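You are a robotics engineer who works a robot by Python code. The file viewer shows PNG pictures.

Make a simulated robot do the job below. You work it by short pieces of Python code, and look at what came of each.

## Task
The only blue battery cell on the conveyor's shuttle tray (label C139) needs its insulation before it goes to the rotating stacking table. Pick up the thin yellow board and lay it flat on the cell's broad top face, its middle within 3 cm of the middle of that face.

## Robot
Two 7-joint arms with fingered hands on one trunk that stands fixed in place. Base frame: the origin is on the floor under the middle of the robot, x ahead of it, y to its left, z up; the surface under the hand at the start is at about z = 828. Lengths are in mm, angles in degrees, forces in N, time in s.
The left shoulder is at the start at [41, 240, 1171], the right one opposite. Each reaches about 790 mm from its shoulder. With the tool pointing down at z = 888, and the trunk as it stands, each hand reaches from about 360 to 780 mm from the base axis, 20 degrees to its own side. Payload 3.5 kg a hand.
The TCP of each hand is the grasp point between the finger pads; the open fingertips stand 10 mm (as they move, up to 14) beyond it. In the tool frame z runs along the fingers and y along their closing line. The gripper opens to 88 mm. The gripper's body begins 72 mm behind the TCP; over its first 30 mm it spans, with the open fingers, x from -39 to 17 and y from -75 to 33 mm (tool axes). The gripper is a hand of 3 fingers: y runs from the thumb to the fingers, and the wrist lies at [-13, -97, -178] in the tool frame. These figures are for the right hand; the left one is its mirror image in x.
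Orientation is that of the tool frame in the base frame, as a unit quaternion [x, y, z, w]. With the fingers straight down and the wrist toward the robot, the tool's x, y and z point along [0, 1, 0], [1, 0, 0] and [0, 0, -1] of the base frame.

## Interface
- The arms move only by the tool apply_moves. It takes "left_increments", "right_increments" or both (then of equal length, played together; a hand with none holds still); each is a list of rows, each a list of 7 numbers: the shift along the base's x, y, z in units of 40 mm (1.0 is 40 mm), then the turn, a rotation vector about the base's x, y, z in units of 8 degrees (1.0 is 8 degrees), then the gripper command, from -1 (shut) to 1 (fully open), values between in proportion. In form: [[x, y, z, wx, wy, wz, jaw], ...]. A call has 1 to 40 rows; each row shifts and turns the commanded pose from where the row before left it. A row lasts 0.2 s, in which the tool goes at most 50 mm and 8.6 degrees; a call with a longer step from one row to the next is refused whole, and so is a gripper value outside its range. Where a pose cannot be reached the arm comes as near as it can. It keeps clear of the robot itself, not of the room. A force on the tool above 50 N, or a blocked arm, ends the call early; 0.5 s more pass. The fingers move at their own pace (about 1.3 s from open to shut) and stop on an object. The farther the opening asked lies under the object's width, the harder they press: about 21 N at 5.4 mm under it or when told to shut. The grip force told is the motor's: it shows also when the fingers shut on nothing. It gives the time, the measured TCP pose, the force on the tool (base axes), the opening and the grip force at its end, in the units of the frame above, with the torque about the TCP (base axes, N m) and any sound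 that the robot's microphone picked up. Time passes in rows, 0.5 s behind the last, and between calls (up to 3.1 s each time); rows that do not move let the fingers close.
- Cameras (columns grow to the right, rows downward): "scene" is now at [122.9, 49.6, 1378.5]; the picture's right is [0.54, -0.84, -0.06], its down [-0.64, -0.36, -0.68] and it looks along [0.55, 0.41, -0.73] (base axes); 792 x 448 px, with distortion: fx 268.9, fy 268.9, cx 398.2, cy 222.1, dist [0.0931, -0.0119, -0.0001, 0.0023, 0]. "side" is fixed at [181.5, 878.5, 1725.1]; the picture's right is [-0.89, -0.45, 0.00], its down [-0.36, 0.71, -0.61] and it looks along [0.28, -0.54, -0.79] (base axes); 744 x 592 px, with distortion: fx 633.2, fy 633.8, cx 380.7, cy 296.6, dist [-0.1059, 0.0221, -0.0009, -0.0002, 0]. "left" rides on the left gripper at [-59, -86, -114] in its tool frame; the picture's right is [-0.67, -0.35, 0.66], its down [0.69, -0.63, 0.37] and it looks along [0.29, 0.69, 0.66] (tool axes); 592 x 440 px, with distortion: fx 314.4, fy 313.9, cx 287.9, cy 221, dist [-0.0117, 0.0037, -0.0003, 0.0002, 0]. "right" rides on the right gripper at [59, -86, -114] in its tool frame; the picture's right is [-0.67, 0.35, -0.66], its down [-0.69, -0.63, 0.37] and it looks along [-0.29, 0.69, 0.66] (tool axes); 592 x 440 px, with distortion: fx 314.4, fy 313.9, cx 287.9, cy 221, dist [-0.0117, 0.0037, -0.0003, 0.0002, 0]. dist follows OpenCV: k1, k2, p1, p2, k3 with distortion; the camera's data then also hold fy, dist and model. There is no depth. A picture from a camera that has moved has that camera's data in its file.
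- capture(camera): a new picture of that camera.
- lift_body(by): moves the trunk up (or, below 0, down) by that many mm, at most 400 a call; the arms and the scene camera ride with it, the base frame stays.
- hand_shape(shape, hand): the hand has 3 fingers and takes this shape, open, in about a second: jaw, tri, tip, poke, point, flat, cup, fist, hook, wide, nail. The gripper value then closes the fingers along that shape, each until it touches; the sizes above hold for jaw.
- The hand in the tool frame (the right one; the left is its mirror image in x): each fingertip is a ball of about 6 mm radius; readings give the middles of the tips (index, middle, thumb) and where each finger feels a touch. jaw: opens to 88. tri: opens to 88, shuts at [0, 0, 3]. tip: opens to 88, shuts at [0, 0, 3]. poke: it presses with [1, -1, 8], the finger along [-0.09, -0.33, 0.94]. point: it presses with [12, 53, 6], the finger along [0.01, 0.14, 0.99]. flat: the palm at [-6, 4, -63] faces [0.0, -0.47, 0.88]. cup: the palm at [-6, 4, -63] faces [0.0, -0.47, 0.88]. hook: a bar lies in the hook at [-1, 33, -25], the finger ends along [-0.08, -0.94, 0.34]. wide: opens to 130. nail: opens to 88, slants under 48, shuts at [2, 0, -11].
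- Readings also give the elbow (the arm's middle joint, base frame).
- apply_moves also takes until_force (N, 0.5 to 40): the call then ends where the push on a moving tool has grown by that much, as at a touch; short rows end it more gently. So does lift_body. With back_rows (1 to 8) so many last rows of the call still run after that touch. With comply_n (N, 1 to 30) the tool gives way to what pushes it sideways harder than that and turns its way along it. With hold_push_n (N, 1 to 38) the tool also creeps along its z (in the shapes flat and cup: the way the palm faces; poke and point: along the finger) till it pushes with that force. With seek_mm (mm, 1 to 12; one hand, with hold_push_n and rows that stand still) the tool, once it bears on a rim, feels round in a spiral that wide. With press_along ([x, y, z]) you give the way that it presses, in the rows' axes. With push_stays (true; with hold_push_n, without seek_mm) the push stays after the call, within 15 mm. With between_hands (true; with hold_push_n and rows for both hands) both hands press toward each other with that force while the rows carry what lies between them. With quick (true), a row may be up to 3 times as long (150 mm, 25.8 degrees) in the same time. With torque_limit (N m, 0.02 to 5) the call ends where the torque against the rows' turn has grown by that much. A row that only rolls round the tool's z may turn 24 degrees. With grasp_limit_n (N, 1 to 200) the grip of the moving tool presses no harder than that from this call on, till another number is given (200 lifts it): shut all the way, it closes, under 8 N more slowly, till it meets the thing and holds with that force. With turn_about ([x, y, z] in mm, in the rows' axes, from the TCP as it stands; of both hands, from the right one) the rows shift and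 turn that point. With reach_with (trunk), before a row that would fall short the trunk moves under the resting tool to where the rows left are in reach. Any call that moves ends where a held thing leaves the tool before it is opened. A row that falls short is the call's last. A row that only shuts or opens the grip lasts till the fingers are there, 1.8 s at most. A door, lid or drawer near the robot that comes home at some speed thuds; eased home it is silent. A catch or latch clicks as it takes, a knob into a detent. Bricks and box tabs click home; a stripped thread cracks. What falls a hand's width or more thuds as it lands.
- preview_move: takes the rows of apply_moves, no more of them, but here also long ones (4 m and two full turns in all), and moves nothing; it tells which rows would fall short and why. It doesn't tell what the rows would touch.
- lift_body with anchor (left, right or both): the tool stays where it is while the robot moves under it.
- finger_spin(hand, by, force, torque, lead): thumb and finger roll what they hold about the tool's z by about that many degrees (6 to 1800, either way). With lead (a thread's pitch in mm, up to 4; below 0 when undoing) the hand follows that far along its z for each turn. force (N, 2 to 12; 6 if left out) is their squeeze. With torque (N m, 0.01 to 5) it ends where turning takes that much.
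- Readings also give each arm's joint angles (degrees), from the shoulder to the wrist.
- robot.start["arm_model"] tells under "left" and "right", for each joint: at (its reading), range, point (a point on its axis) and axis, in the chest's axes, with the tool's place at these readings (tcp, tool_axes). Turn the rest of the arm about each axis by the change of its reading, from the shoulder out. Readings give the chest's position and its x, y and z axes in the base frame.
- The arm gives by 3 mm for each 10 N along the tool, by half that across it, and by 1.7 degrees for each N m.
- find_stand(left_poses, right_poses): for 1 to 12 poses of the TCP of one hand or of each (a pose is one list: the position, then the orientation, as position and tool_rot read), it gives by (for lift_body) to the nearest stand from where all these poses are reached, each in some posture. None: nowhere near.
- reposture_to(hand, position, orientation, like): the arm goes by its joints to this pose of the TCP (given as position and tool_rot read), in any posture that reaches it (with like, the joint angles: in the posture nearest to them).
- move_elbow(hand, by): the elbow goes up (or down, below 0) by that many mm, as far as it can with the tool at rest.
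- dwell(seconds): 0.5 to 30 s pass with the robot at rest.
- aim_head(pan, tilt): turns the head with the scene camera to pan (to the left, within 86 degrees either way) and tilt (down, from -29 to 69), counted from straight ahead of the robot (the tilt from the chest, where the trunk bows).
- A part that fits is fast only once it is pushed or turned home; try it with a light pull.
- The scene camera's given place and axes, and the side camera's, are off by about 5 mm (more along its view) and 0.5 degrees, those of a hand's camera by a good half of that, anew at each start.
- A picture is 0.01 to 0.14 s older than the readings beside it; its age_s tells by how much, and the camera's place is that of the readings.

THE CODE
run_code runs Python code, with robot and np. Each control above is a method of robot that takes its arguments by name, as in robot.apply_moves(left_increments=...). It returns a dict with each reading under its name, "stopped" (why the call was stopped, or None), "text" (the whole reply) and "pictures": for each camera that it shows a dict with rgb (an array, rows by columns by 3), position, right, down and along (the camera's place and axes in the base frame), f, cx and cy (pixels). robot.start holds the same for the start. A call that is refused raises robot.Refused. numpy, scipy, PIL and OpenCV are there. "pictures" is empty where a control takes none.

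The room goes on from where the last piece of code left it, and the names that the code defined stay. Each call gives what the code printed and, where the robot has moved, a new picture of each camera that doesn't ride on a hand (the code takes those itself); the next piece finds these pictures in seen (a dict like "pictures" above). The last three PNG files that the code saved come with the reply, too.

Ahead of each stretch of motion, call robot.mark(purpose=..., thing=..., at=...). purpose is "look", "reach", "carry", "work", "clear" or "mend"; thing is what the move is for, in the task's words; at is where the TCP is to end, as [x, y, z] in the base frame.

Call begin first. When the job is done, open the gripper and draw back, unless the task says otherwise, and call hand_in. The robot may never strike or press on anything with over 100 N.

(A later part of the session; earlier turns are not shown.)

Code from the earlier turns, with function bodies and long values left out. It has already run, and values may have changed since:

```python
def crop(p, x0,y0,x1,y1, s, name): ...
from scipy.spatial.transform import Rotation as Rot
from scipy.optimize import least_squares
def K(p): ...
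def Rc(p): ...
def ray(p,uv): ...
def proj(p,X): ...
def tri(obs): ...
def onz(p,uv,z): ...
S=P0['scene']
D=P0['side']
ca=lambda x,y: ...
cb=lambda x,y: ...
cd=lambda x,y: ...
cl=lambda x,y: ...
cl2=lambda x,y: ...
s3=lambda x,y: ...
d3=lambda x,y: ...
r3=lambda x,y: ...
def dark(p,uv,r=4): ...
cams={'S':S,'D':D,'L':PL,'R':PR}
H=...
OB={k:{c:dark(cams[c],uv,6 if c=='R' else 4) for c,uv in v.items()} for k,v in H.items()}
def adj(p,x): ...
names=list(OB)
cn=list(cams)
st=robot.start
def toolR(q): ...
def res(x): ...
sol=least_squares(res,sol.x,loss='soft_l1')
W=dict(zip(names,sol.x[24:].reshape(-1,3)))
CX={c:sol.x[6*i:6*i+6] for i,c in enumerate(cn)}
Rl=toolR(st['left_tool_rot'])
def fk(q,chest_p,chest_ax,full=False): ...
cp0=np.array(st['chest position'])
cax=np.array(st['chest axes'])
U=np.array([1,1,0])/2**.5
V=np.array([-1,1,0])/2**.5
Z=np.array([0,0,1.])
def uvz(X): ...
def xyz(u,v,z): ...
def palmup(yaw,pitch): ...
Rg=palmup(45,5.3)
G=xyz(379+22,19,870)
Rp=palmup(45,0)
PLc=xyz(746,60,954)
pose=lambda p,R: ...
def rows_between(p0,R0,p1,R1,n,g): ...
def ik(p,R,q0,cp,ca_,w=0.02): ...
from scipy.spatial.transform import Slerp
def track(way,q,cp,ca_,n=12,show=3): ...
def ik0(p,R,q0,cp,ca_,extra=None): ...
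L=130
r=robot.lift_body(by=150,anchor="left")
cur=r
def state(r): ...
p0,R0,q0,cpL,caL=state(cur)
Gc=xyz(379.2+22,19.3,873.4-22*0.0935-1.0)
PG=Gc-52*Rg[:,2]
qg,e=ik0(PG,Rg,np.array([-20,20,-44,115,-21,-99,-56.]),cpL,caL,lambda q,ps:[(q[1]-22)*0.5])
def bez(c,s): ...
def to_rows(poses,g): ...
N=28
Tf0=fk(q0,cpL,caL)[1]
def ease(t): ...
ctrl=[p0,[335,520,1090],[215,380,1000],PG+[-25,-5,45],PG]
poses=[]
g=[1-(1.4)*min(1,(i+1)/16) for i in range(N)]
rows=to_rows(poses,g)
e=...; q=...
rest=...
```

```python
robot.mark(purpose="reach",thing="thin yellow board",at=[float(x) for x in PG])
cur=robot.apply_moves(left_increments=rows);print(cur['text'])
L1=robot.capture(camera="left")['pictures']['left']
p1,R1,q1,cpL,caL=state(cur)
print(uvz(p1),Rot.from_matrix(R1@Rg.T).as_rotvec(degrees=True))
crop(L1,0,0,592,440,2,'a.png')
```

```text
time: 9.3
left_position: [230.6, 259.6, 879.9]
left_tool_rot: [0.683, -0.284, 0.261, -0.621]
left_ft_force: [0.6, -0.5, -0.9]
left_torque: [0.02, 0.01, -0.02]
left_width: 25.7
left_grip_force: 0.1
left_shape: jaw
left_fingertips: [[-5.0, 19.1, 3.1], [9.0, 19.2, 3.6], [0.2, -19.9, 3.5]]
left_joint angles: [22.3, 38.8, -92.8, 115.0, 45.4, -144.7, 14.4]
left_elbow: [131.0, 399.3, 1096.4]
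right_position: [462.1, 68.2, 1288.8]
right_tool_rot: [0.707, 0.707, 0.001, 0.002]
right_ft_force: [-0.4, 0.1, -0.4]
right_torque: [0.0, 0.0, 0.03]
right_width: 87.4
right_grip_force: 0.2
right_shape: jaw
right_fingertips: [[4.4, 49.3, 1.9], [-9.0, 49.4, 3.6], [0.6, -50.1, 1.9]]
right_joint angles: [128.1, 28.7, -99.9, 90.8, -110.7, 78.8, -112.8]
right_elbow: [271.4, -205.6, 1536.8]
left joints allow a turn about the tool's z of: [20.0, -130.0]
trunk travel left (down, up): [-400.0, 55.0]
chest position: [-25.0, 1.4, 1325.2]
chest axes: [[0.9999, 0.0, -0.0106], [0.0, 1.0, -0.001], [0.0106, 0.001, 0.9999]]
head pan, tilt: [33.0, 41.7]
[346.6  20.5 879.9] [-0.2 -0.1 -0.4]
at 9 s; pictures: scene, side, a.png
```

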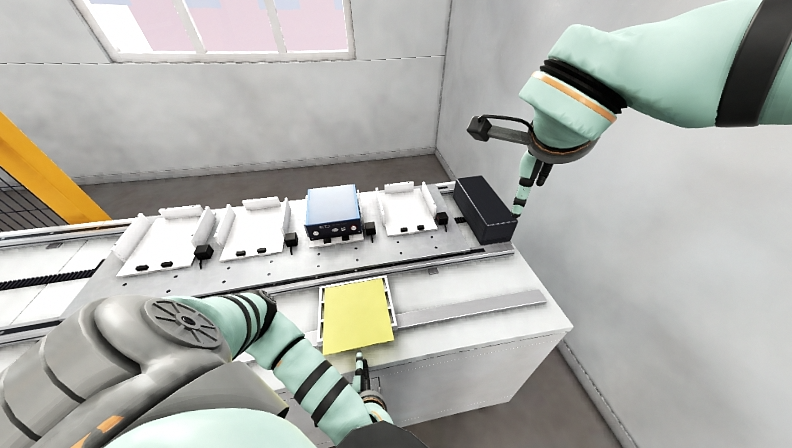

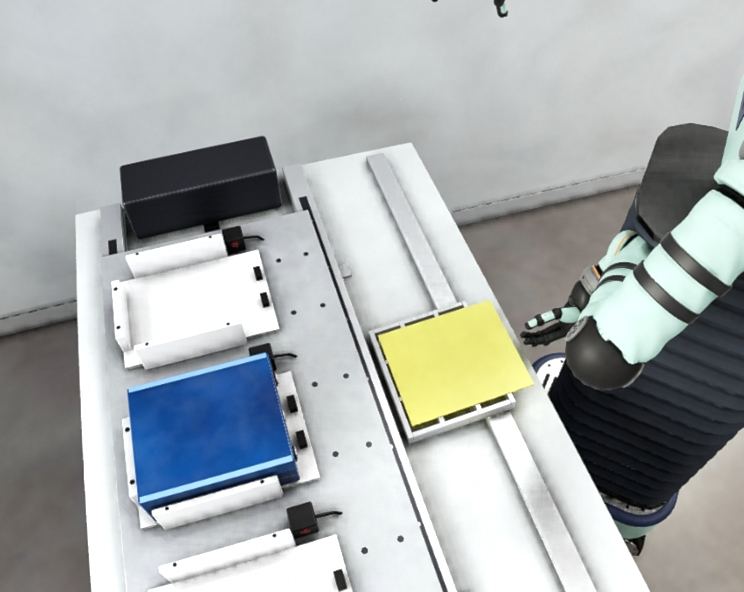

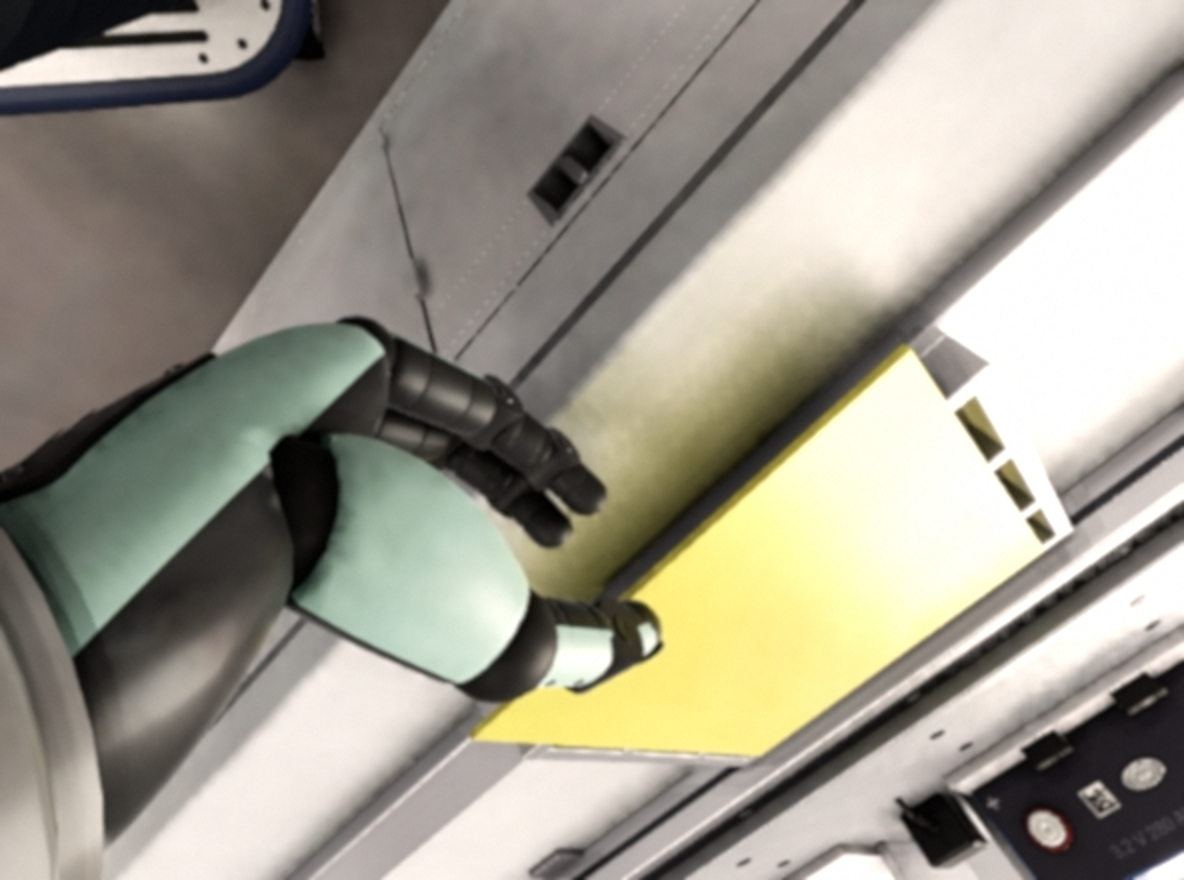

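```python
def handadj(p,R,x=None,Rref=None):
    x=CX['L'] if x is None else x; Rref=Rl if Rref is None else Rref
    M=R@Rref.T; return adj(p,np.r_[M@x[:3],M@x[3:]])
L1a=handadj(L1,R1)
for k in('bNL','bNR','bFL','bFR','fNL','fFL'):print(k,(proj(L1a,W[k])[0]+.5)*2)
for t in cur['left_fingertips']:print((proj(L1a,p1+R1@np.array(t))[0]+.5)*2)
crop(L1,420,150,550,290,8,'a.png');crop(L1,220,290,400,400,6,'b.png')
crop(seen['side'],500,270,620,380,8,'c.png')
```

```text
bNL [918.3 356. ]
bNR [477.4 747. ]
bFL [1048.5  553.7]
bFR [763.5 762.8]
fNL [997.  372.5]
fFL [1079.1  534.8]
[592. 494.]
[558.  528.9]
[642.6 629.7]
at 9 s; pictures: a.png, b.png, c.png
```

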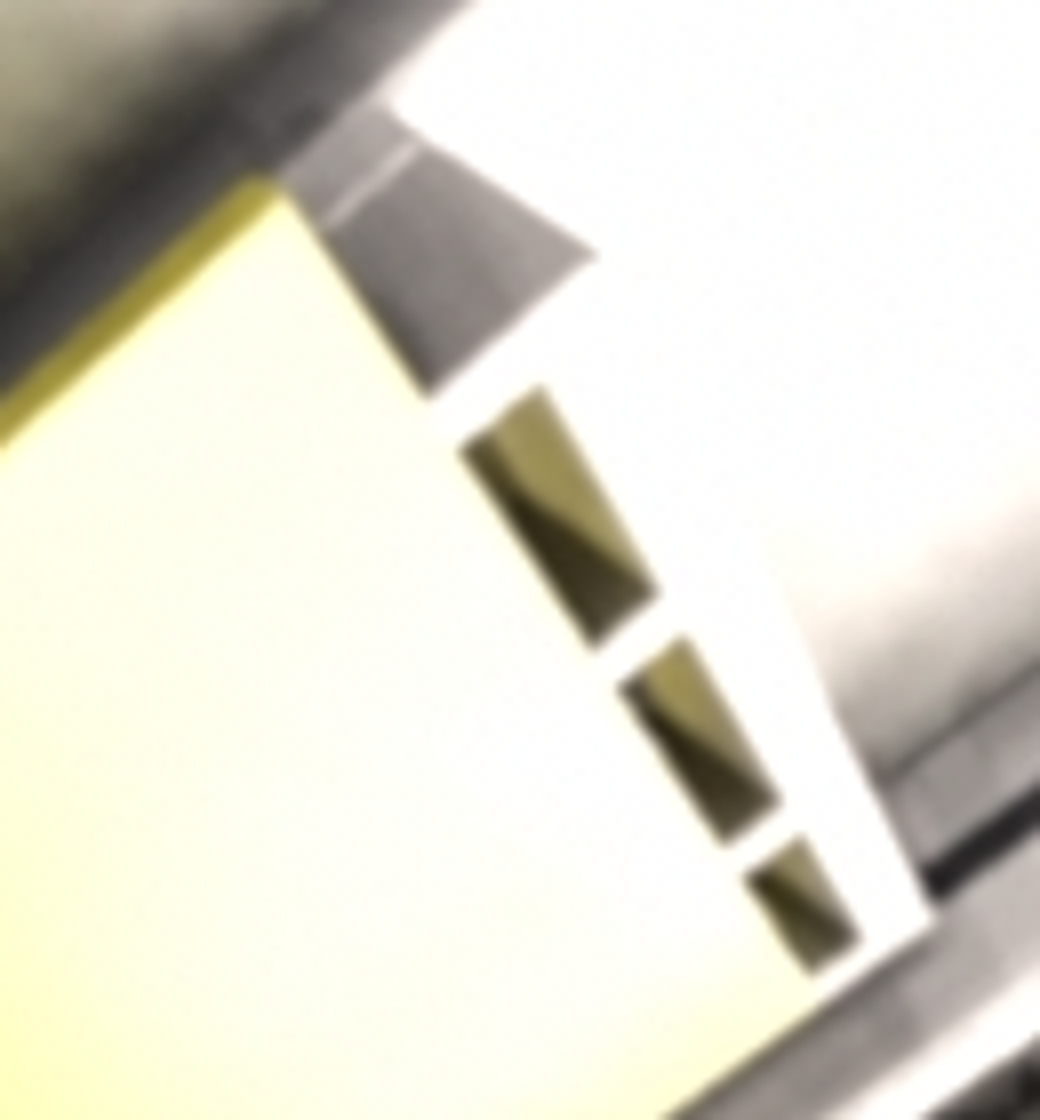

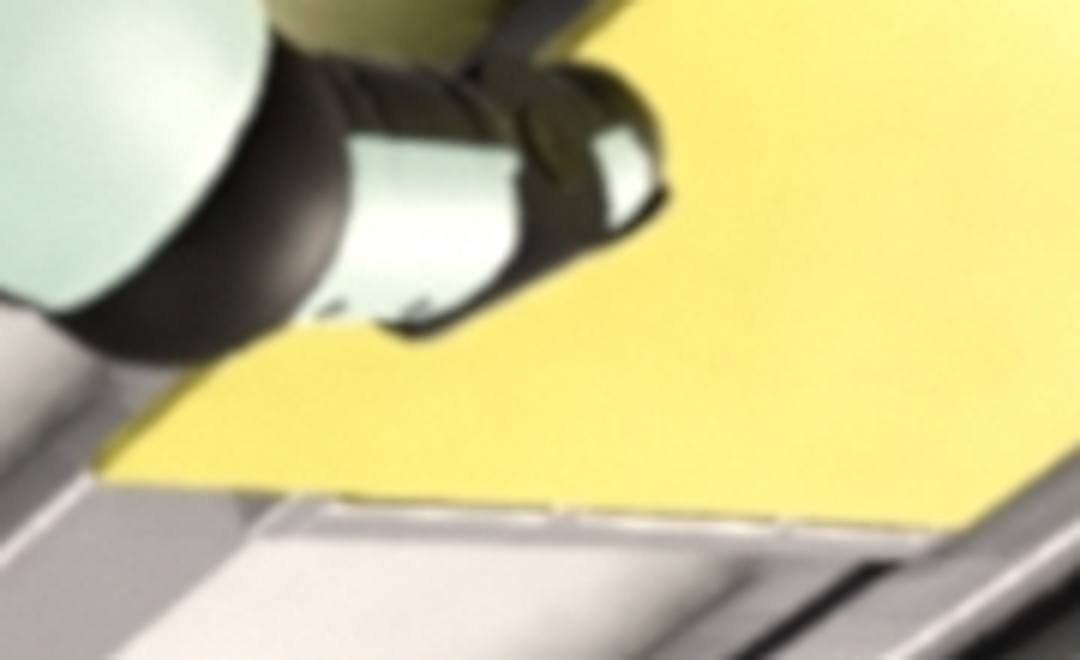

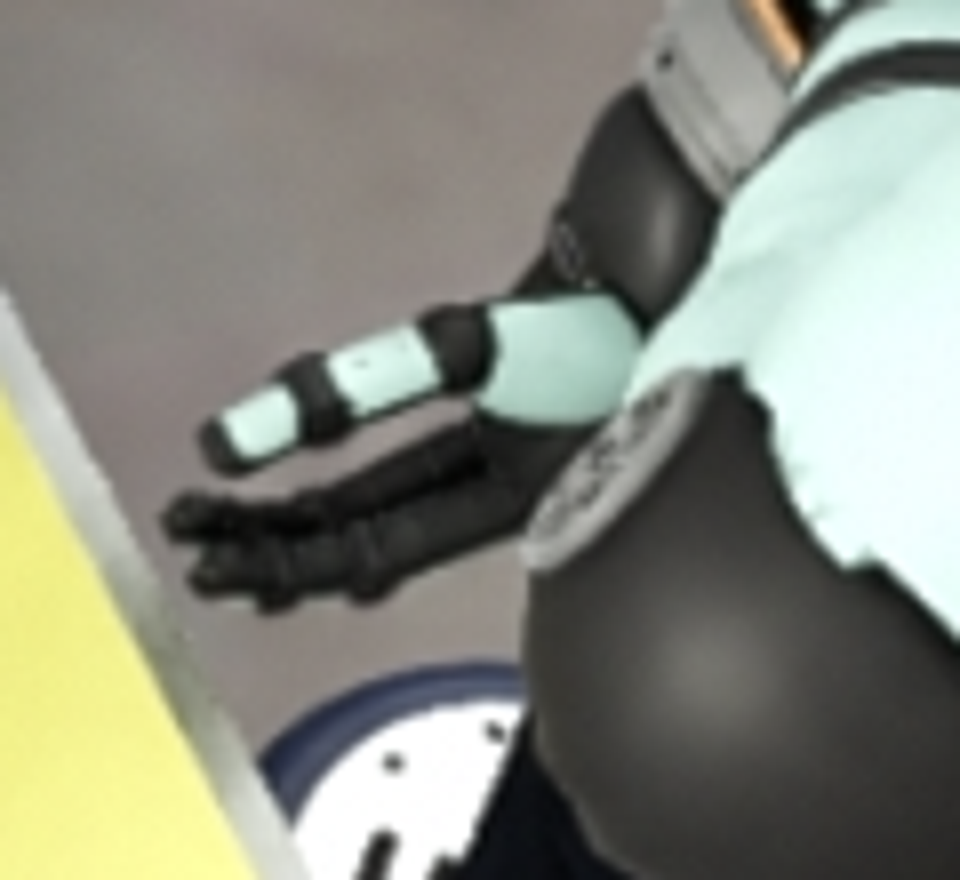

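```python
OB['bNL']['M']=(420+283/8-.5,150+195/8-.5);OB['bNR']['M']=(220+97/6-.5,290+478/6-.5)
OB['fNL']['M']=(420+598/8-.5,150+254/8-.5);OB['fFL']['M']=(420+935/8-.5,150+915/8-.5)
for k,uv in {'h2':(937,735),'h1':(966,746),'h4':(1137,601),'h3':(1153,626),'h6':(743,862),'h5':(783,863)}.items():
    OB[k]['M']=dark(L1,(uv[0]/2,uv[1]/2),4)
def res2(x):
    cs={c:adj(cams[c],x[6*i:6*i+6]) for i,c in enumerate(cn)};X=x[30:].reshape(-1,3);r=[]
    cs['M']=adj(handadj(L1,R1,x[12:18]),x[24:30]);r+=list(x[24:27]/0.8)+list(x[27:30]/0.2)
    for i,c in enumerate(cn):
        sp,sr=(4,0.4) if c in'SD' else (2.5,0.3)
        r+=list(x[6*i:6*i+3]/sp)+list(x[6*i+3:6*i+6]/sr)
    for k,Xk in zip(names,X):
        for c,uv in OB[k].items(): r+=list((proj(cs[c],Xk)[0]-uv)/(0.3 if k[0]=='h' else 0.7))
    Zz=dict(zip(names,X[:,2]))
    zh=np.array([Zz[k] for k in H]);r+=list((zh-zh.mean())/0.3)
    zc=np.array([Zz[k] for k in names if k[0]=='c']);r+=list((zc-zc.mean())/0.7)
    r.append((Zz['tc']-828)/3)
    return np.array(r)
s2=least_squares(res2,np.r_[sol.x[:24],np.zeros(6),sol.x[24:]],loss='soft_l1')
print(s2.cost,np.round(s2.x[:30].reshape(5,6),2).tolist())
W=dict(zip(names,s2.x[30:].reshape(-1,3)));CX={c:s2.x[6*i:6*i+6] for i,c in enumerate(cn)}
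Sa,Da=adj(S,CX['S']),adj(D,CX['D']);L1a=adj(handadj(L1,R1),s2.x[24:30])
for k in W:
    if k[0] in 'bcft':print(k,uvz(W[k]), proj(L1a,W[k])[0]-OB[k]['M'] if 'M' in OB[k] else '')
for t in cur['left_fingertips']:print((proj(L1a,p1+R1@np.array(t))[0]+.5)*2)
for dz in(1,2,3,4):print(dz,(proj(L1a,W['bNL']-[0,0,dz])[0]-proj(L1a,W['bNL'])[0])*8)
```

```text
15.792195744362921 [[-1.26, -5.23, 2.41, -0.29, 0.11, 0.41], [1.69, 1.08, 0.17, 0.02, -0.05, 0.12], [-1.12, -0.7, -0.71, 0.18, 0.09, -0.22], [-0.4, 1.04, -0.98, 0.17, 0.11, 0.04], [-0.26, -0.07, 0.47, 0.01, 0.0, 0.02]]
tc [ 345.1 -548.   827. ] 
bNR [378.  -65.9 872.5] [ 0.1 -0.1]
bNL [378.8 105.8 872.4] [-0. -0.]
fNR [417.3 -81.9 865.1] 
fNL [416.1 121.4 865.7] [-0.1  0.1]
cFL [961.5 147.1 950.8] 
cFR [961.1 -25.9 950.6] 
cNR [757.7 -25.9 950.8] 
cNL [759.5 147.6 950.6] 
bFL [577.7 105.9 852.6] 
bFR [577.4 -67.3 853.6] 
fFL [589.2 121.8 849.7] [-0.  0.]
fFR [588.2 -81.7 850.2] 
[588.  491.2]
[554.4 525.9]
[637.5 625.4]
1 [-11.3  -7.9]
2 [-22.4 -15.7]
3 [-33.4 -23.4]
4 [-44.4 -31.1]
at 9 s; pictures: none, as the robot has not moved
```

```python
Gc=xyz(378.4+22,20,869.2);Rg=palmup(45,5.5)
robot.mark(purpose="reach",thing="thin yellow board",at=[float(x) for x in Gc])
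sl=Slerp([0,1],Rot.from_matrix([R1,Rg]))
mid=Gc-28*Rg[:,2]
ss=[0,.14,.38,.63,.83,.95,1]
poses=[(bez([p1,mid,Gc],s),sl(s).as_matrix()) for s in ss]
rows=to_rows(poses,-0.4)
print(robot.preview_move(left_increments=rows)['text'])
cur=robot.apply_moves(left_increments=rows);print(cur['text'])
L2=robot.capture(camera="left")['pictures']['left']
p2,R2,q2,cpL,caL=state(cur)
print(uvz(p2),Rot.from_matrix(R2@Rg.T).as_rotvec(degrees=True))
crop(L2,0,0,592,440,2,'a.png')
crop(robot.capture(camera="side")['pictures']['side'],460,270,620,410,6,'c.png')
```

```text
every row is in reach
left fingertips at the last pose, as now bent (base frame): [[267.0, 301.0, 849.0], [277.0, 291.0, 849.0], [274.0, 300.0, 888.0]]
time: 11.0
left_position: [269.9, 293.2, 870.5]
left_tool_rot: [0.69, -0.284, 0.256, -0.614]
left_ft_force: [-3.5, -3.0, 15.0]
left_torque: [-0.56, 0.37, -0.06]
left_width: 23.1
left_grip_force: 0.1
left_shape: jaw
left_fingertips: [[-5.0, 19.1, 3.1], [9.0, 16.0, 3.0], [0.2, -19.9, 3.5]]
left_touch: [-, [10.0, 45.1, -25.4], -]
left_joint angles: [32.2, 44.1, -98.3, 112.2, 43.3, -127.8, 8.9]
left_elbow: [167.1, 414.9, 1132.4]
right_position: [461.2, 67.2, 1288.5]
right_tool_rot: [0.707, 0.707, 0.001, 0.002]
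right_ft_force: [0.2, 0.0, -0.6]
right_torque: [-0.01, 0.0, -0.02]
right_width: 87.4
right_grip_force: 0.0
right_shape: jaw
right_fingertips: [[4.4, 49.3, 1.9], [-9.0, 49.4, 3.6], [0.6, -50.1, 1.9]]
right_joint angles: [128.0, 28.6, -99.9, 90.7, -110.7, 78.7, -112.9]
right_elbow: [273.8, -209.3, 1538.7]
left joints allow a turn about the tool's z of: [100.0, -140.0]
trunk travel left (down, up): [-400.0, 55.0]
chest position: [-28.5, -0.1, 1325.9]
chest axes: [[1.0, 0.0, -0.009], [0.0, 1.0, 0.0003], [0.009, -0.0003, 1.0]]
head pan, tilt: [33.0, 41.7]
[398.2  16.5 870.5] [-0.9  0.6  0. ]
at 11 s; pictures: scene, side, a.png, c.png
```

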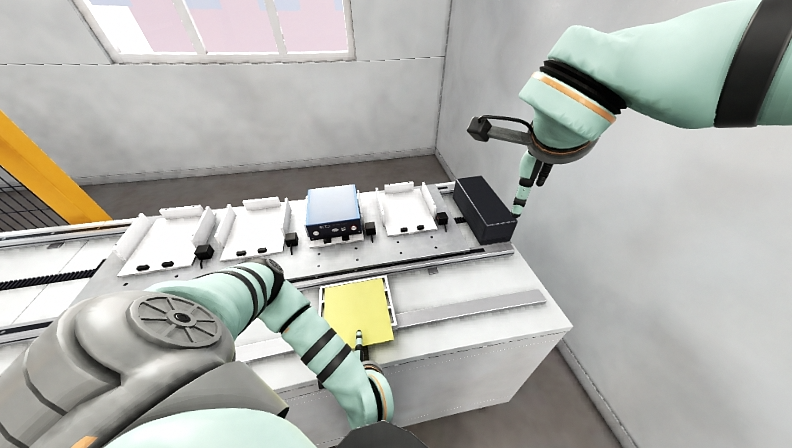

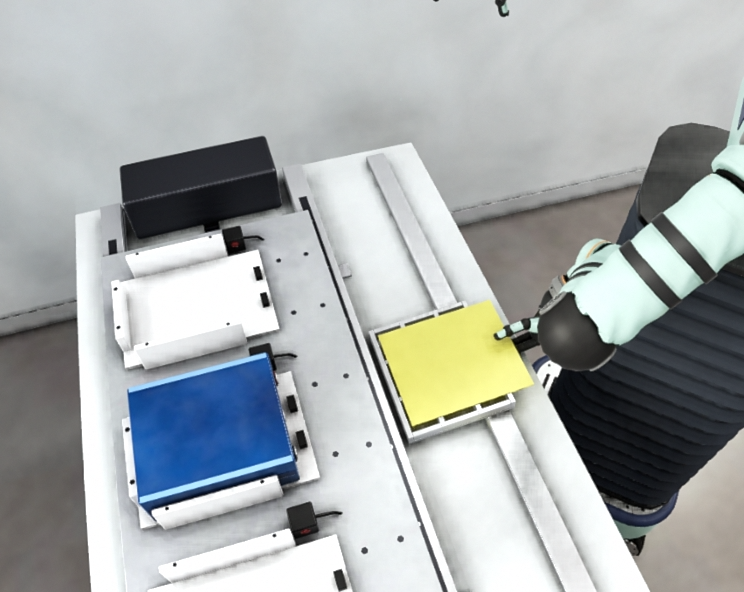

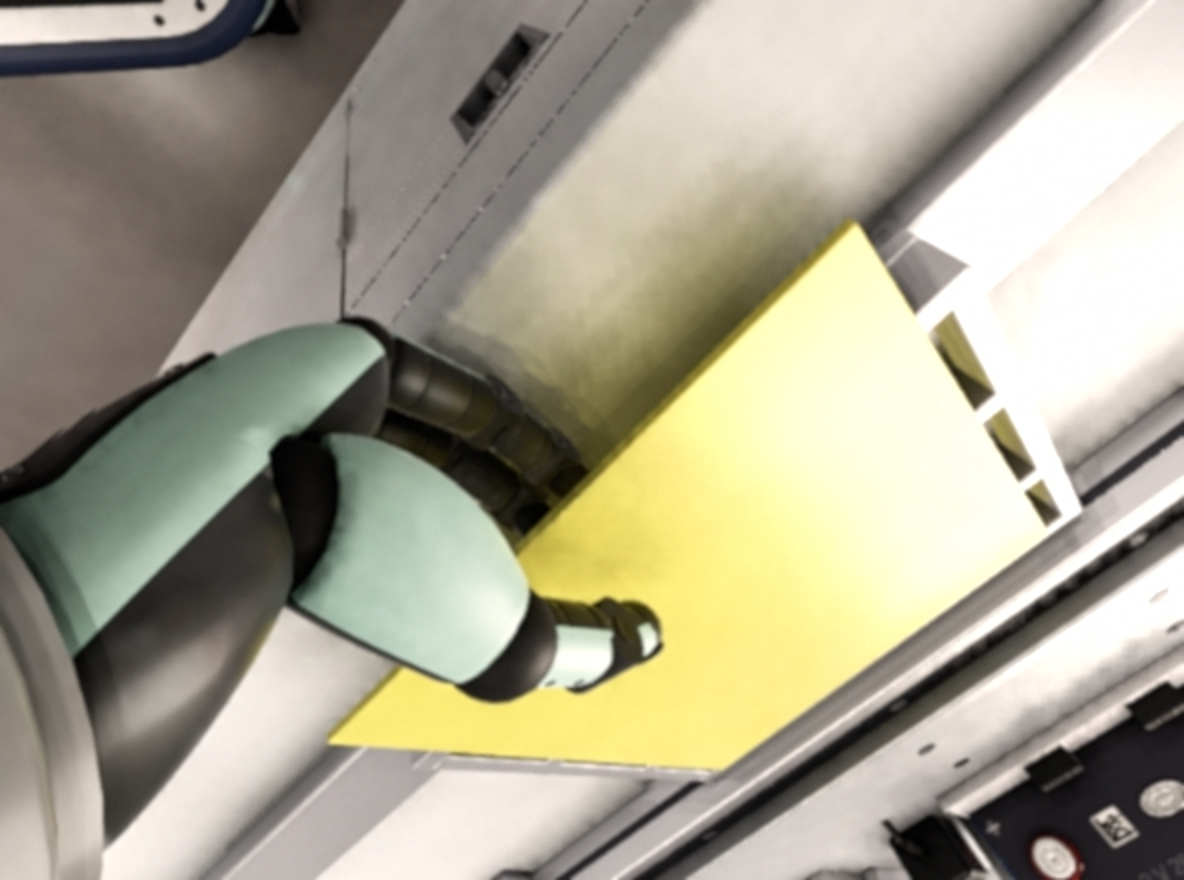

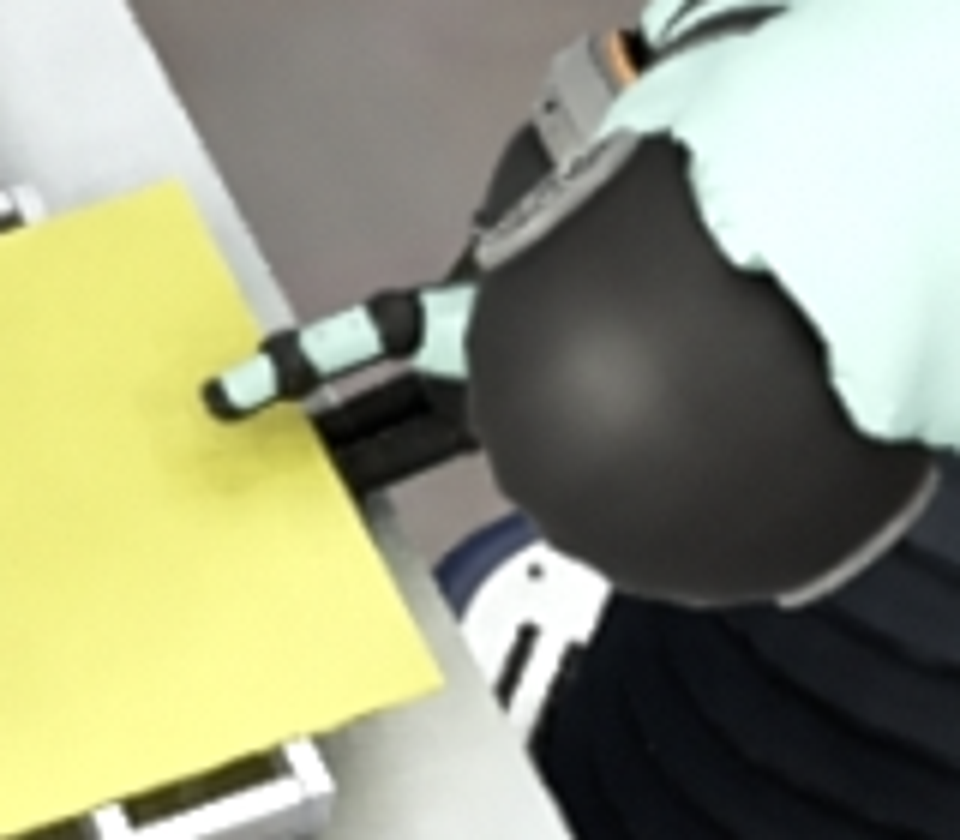

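```python
robot.mark(purpose="reach",thing="thin yellow board",at=[float(x) for x in Gc])
cur=robot.apply_moves(left_increments=[[0,0,0,0,0,0,-1]]);print(cur['text'])
L3=robot.capture(camera="left")['pictures']['left']
p3,R3,q3,cpL,caL=state(cur)
print(uvz(p3),Rot.from_matrix(R3@Rg.T).as_rotvec(degrees=True))
crop(L3,0,0,592,440,2,'a.png')
crop(robot.capture(camera="side")['pictures']['side'],360,270,620,450,4,'c.png')
```

```text
time: 12.4
left_position: [270.6, 295.9, 867.8]
left_tool_rot: [0.685, -0.282, 0.257, -0.62]
left_ft_force: [0.9, 1.6, 3.5]
left_mean force: [-0.37, -0.26, 4.43]
left_torque: [0.0, 0.0, 0.01]
left_width: 1.6
left_grip_force: 21.3
left_shape: jaw
left_fingertips: [[-3.1, 3.2, 2.5], [8.8, 2.7, 2.0], [0.1, -7.0, 2.7]]
left_touch: [[-2.8, 0.2, 2.1], [7.6, -0.2, 1.2], [-0.6, -2.7, 1.9]]
left_joint angles: [31.8, 43.7, -98.3, 111.2, 43.0, -128.5, 9.4]
left_elbow: [165.7, 415.1, 1126.7]
right_position: [463.0, 68.7, 1288.4]
right_tool_rot: [0.707, 0.707, 0.001, 0.002]
right_ft_force: [0.6, 0.1, 0.4]
right_mean force: [-0.2, 0.02, 0.28]
right_torque: [-0.02, -0.01, 0.0]
right_width: 87.4
right_grip_force: 0.1
right_shape: jaw
right_fingertips: [[4.4, 49.3, 1.9], [-9.0, 49.4, 3.6], [0.6, -50.1, 1.9]]
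right_joint angles: [128.1, 28.7, -99.9, 90.9, -110.7, 78.8, -112.8]
right_elbow: [269.4, -207.6, 1536.7]
left joints allow a turn about the tool's z of: [100.0, -140.0]
trunk travel left (down, up): [-400.0, 55.0]
chest position: [-25.3, 1.9, 1325.9]
chest axes: [[0.9999, 0.0, -0.0109], [0.0, 1.0, -0.0013], [0.0109, 0.0013, 0.9999]]
head pan, tilt: [33.0, 41.7]
[400.6  17.9 867.8] [-0.2  0.   0.1]
at 12 s; pictures: scene, side, a.png, c.png
```

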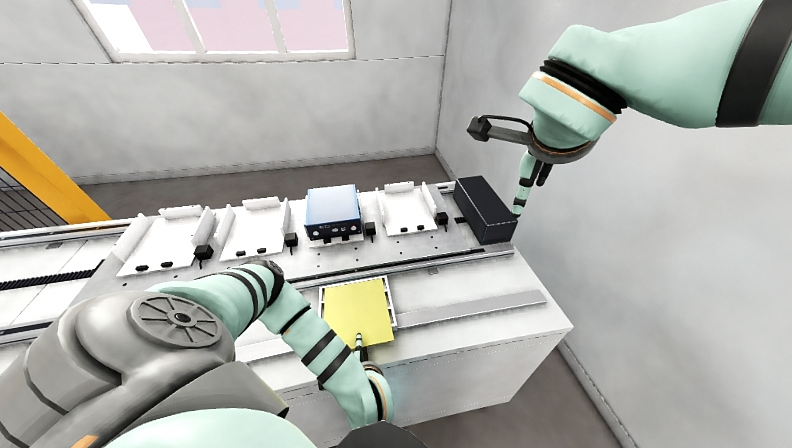

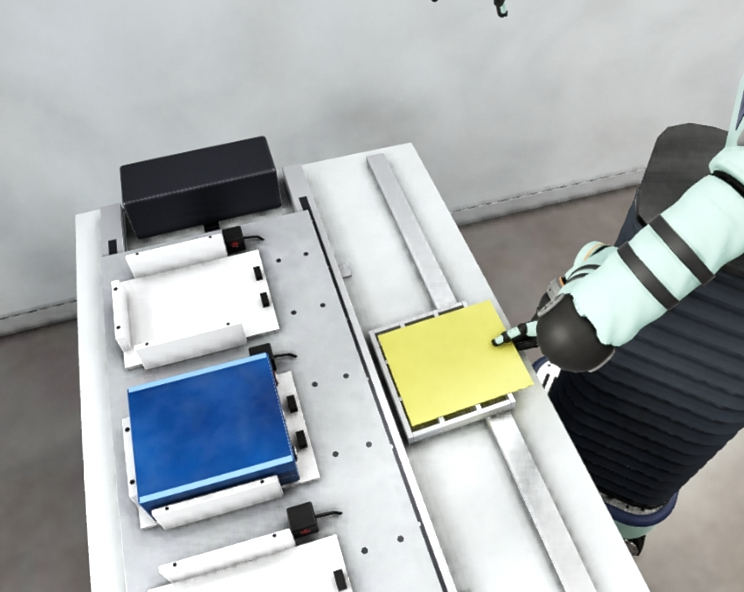

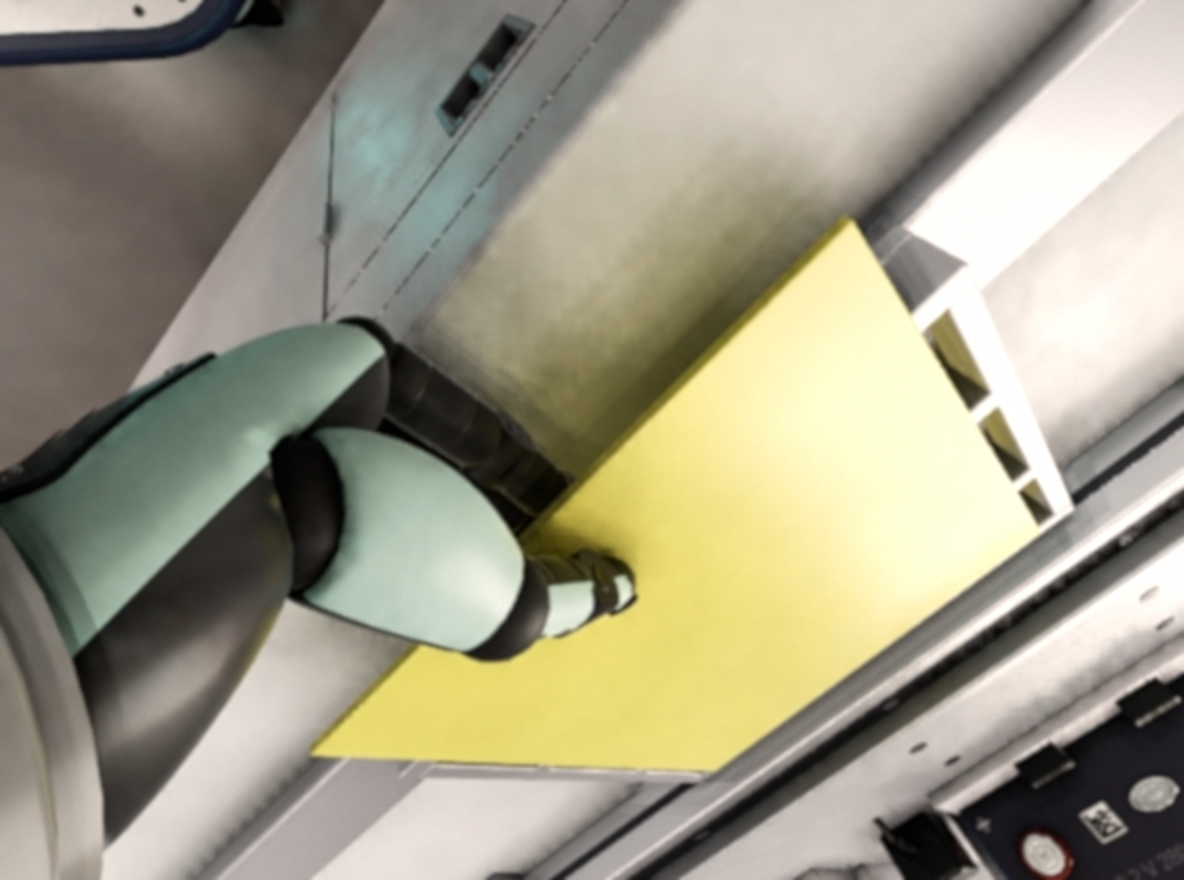

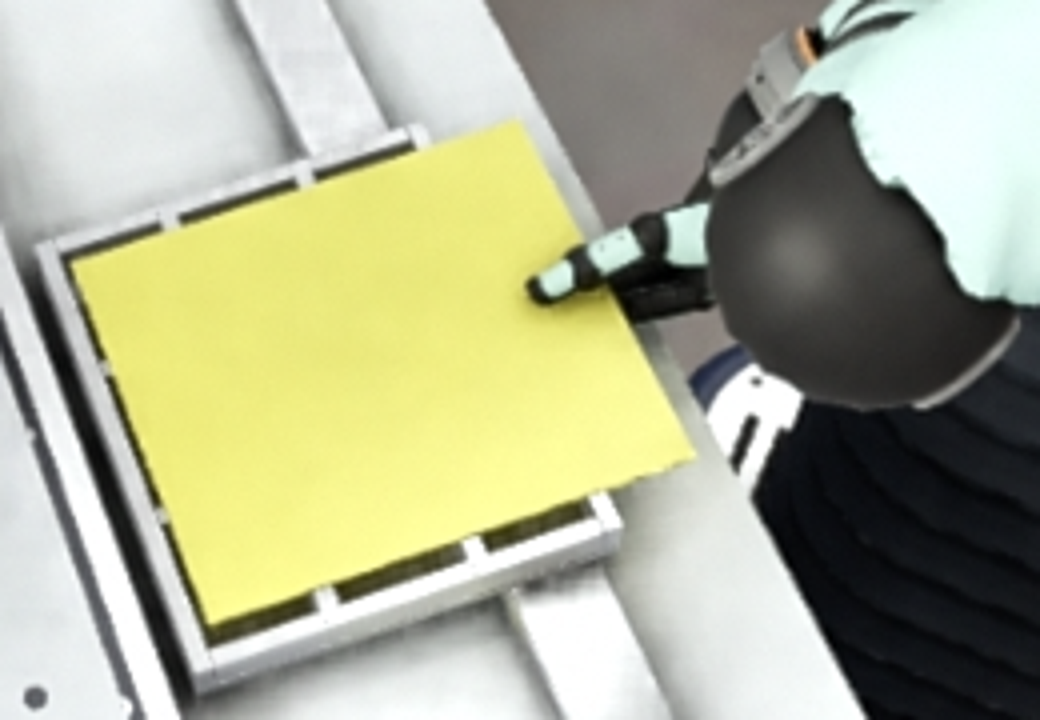

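```python
tgt=p3+[0,0,45]
robot.mark(purpose="carry",thing="thin yellow board",at=[float(x) for x in tgt])
Rp=palmup(45,0)
sl=Slerp([0,1],Rot.from_matrix([R3,Rp]))
ss=[0,.08,.24,.46,.70,.90,1]
rows=to_rows([(p3+(tgt-p3)*s,sl(s).as_matrix()) for s in ss],-1)+[[0,0,0,0,0,0,-1]]*2
cur=robot.apply_moves(left_increments=rows);print(cur['text'])
L4=robot.capture(camera="left")['pictures']['left']
p4,R4,q4,cpL,caL=state(cur)
print(uvz(p4),Rot.from_matrix(R4@Rp.T).as_rotvec(degrees=True))
crop(L4,0,0,592,440,2,'a.png')
D4=robot.capture(camera="side")['pictures']['side']
crop(D4,360,270,620,450,4,'c.png')
```

```text
time: 14.2
left_position: [270.5, 297.2, 914.9]
left_tool_rot: [0.654, -0.272, 0.267, -0.653]
left_ft_force: [0.1, 0.6, -2.2]
left_mean force: [-0.05, 0.19, -2.04]
left_torque: [-0.09, 0.08, 0.03]
left_width: 1.0
left_grip_force: 21.6
left_shape: jaw
left_fingertips: [[-4.3, 3.8, 2.4], [7.6, 3.7, 2.7], [0.5, -6.2, 1.7]]
left_touch: [[-4.1, 1.1, 3.8], [7.1, 1.0, 4.9], [0.3, -2.5, 1.1]]
left_joint angles: [26.6, 45.5, -90.8, 118.3, 47.3, -145.5, 12.5]
left_elbow: [143.6, 425.5, 1123.4]
right_position: [463.0, 68.4, 1288.5]
right_tool_rot: [0.707, 0.707, 0.001, 0.002]
right_ft_force: [-0.7, 1.0, -0.3]
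right_mean force: [-0.17, -0.24, -0.16]
right_torque: [-0.02, -0.03, 0.01]
right_width: 87.4
right_grip_force: 0.0
right_shape: jaw
right_fingertips: [[4.4, 49.3, 1.9], [-9.0, 49.4, 3.6], [0.6, -50.1, 1.9]]
right_joint angles: [128.1, 28.7, -99.9, 90.9, -110.7, 78.7, -112.8]
right_elbow: [269.4, -207.6, 1536.7]
left joints allow a turn about the tool's z of: [20.0, -150.0]
trunk travel left (down, up): [-400.0, 55.0]
chest position: [-25.5, 1.7, 1325.8]
chest axes: [[0.9999, 0.0, -0.0108], [0.0, 1.0, -0.0012], [0.0108, 0.0012, 0.9999]]
head pan, tilt: [33.0, 41.7]
[401.4  18.9 914.9] [0.1 0.4 0.2]
at 14 s; pictures: scene, side, a.png, c.png
```

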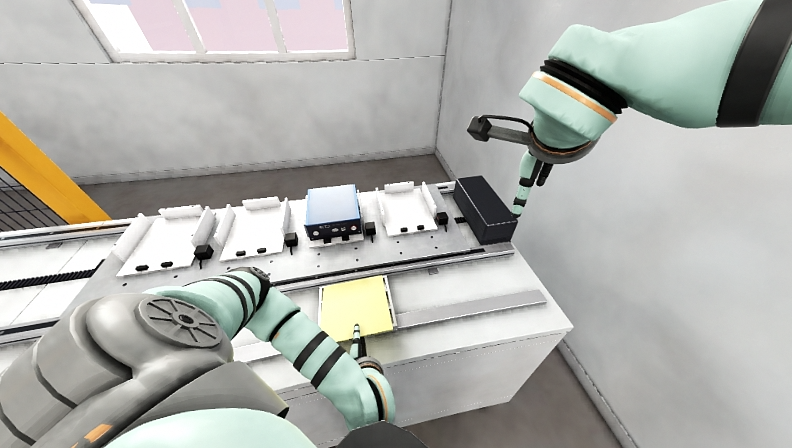

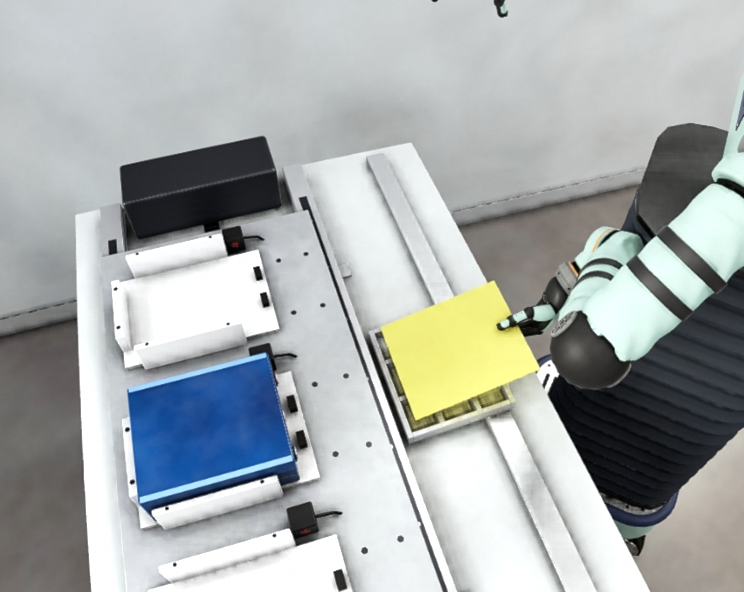

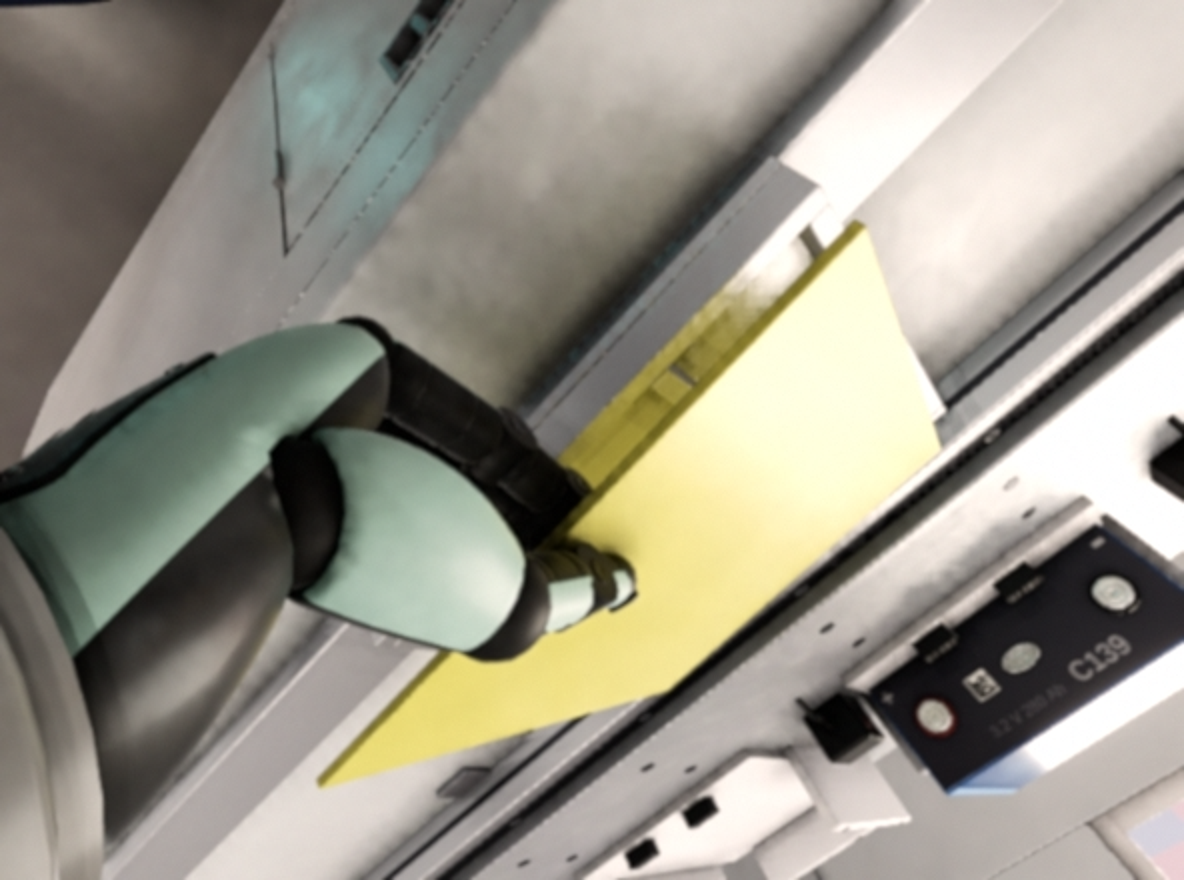

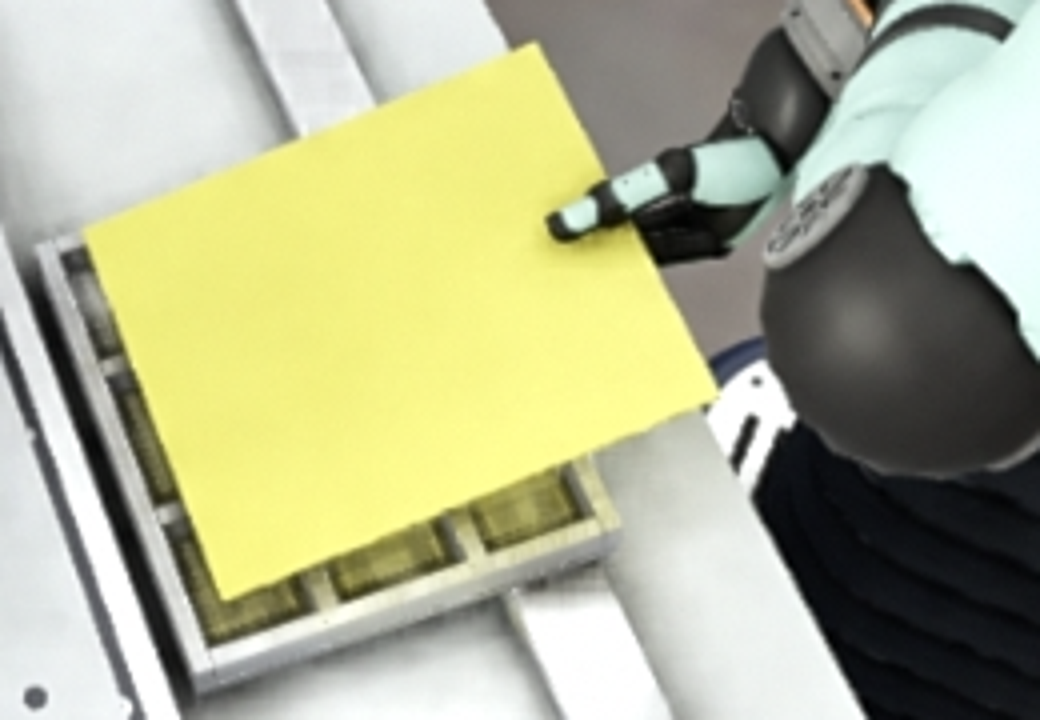

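```python
BL,BW=200.,172.6
BC={'NL':[-BL/2,BW/2,0],'NR':[-BL/2,-BW/2,0],'FL':[BL/2,BW/2,0],'FR':[BL/2,-BW/2,0]}
B0=np.array([U,V,Z]).T
def fitboard(obs,c0):
    def f(x):
        R=B0@Rot.from_euler('ZYX',x[3:],degrees=True).as_matrix()
        return np.concatenate([proj(p,x[:3]+R@np.array(BC[k]))[0]-np.array(uv) for p,k,uv in obs])
    s=least_squares(f,np.r_[c0,0,5,0],loss='soft_l1');x=s.x
    R=B0@Rot.from_euler('ZYX',x[3:],degrees=True).as_matrix()
    print('centre',uvz(x[:3]),'yaw,pitch,roll',x[3:],'res',np.round(s.fun,1))
    for k in BC:print(' ',k,uvz(x[:3]+R@np.array(BC[k])))
    return x[:3],R
L4a=handadj(L4,R4);D4a=adj(D4,CX['D'])
h=lambda x,y:(x/2-.5,y/2-.5);d4=lambda x,y:(360+x/4-.5,270+y/4-.5)
bc,bR=fitboard([(L4a,'NL',h(864,225)),(L4a,'NR',h(323,787)),(L4a,'FL',h(941,449)),(L4a,'FR',h(668,690)),
 (D4a,'NL',d4(719,397)),(D4a,'NR',d4(536,41)),(D4a,'FL',d4(224,602)),(D4a,'FR',d4(83,231))],p4+80*U)
print('in tool',R4.T@(bc-p4))
L4b=robot.capture(camera="left")['pictures']['left']
crop(L4b,0,0,592,440,2,'a.png')
```

```text
centre [475.8  19.7 895.6] yaw,pitch,roll [-0.5 14.6 -2. ] res [ 0.   0.1 -0.1  0.  -0.  -0.1 -0.3  0.5  0.5  0.1 -0.3  0.5  0.1  0.3
 -0.3  0.2]
  NL [378.9 106.7 917.8]
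  NR [379.1 -65.8 923.7]
  FL [572.5 105.1 867.5]
  FR [572.6 -67.4 873.4]
in tool [-0.4 19.  74.4]
at 14 s; pictures: a.png
```

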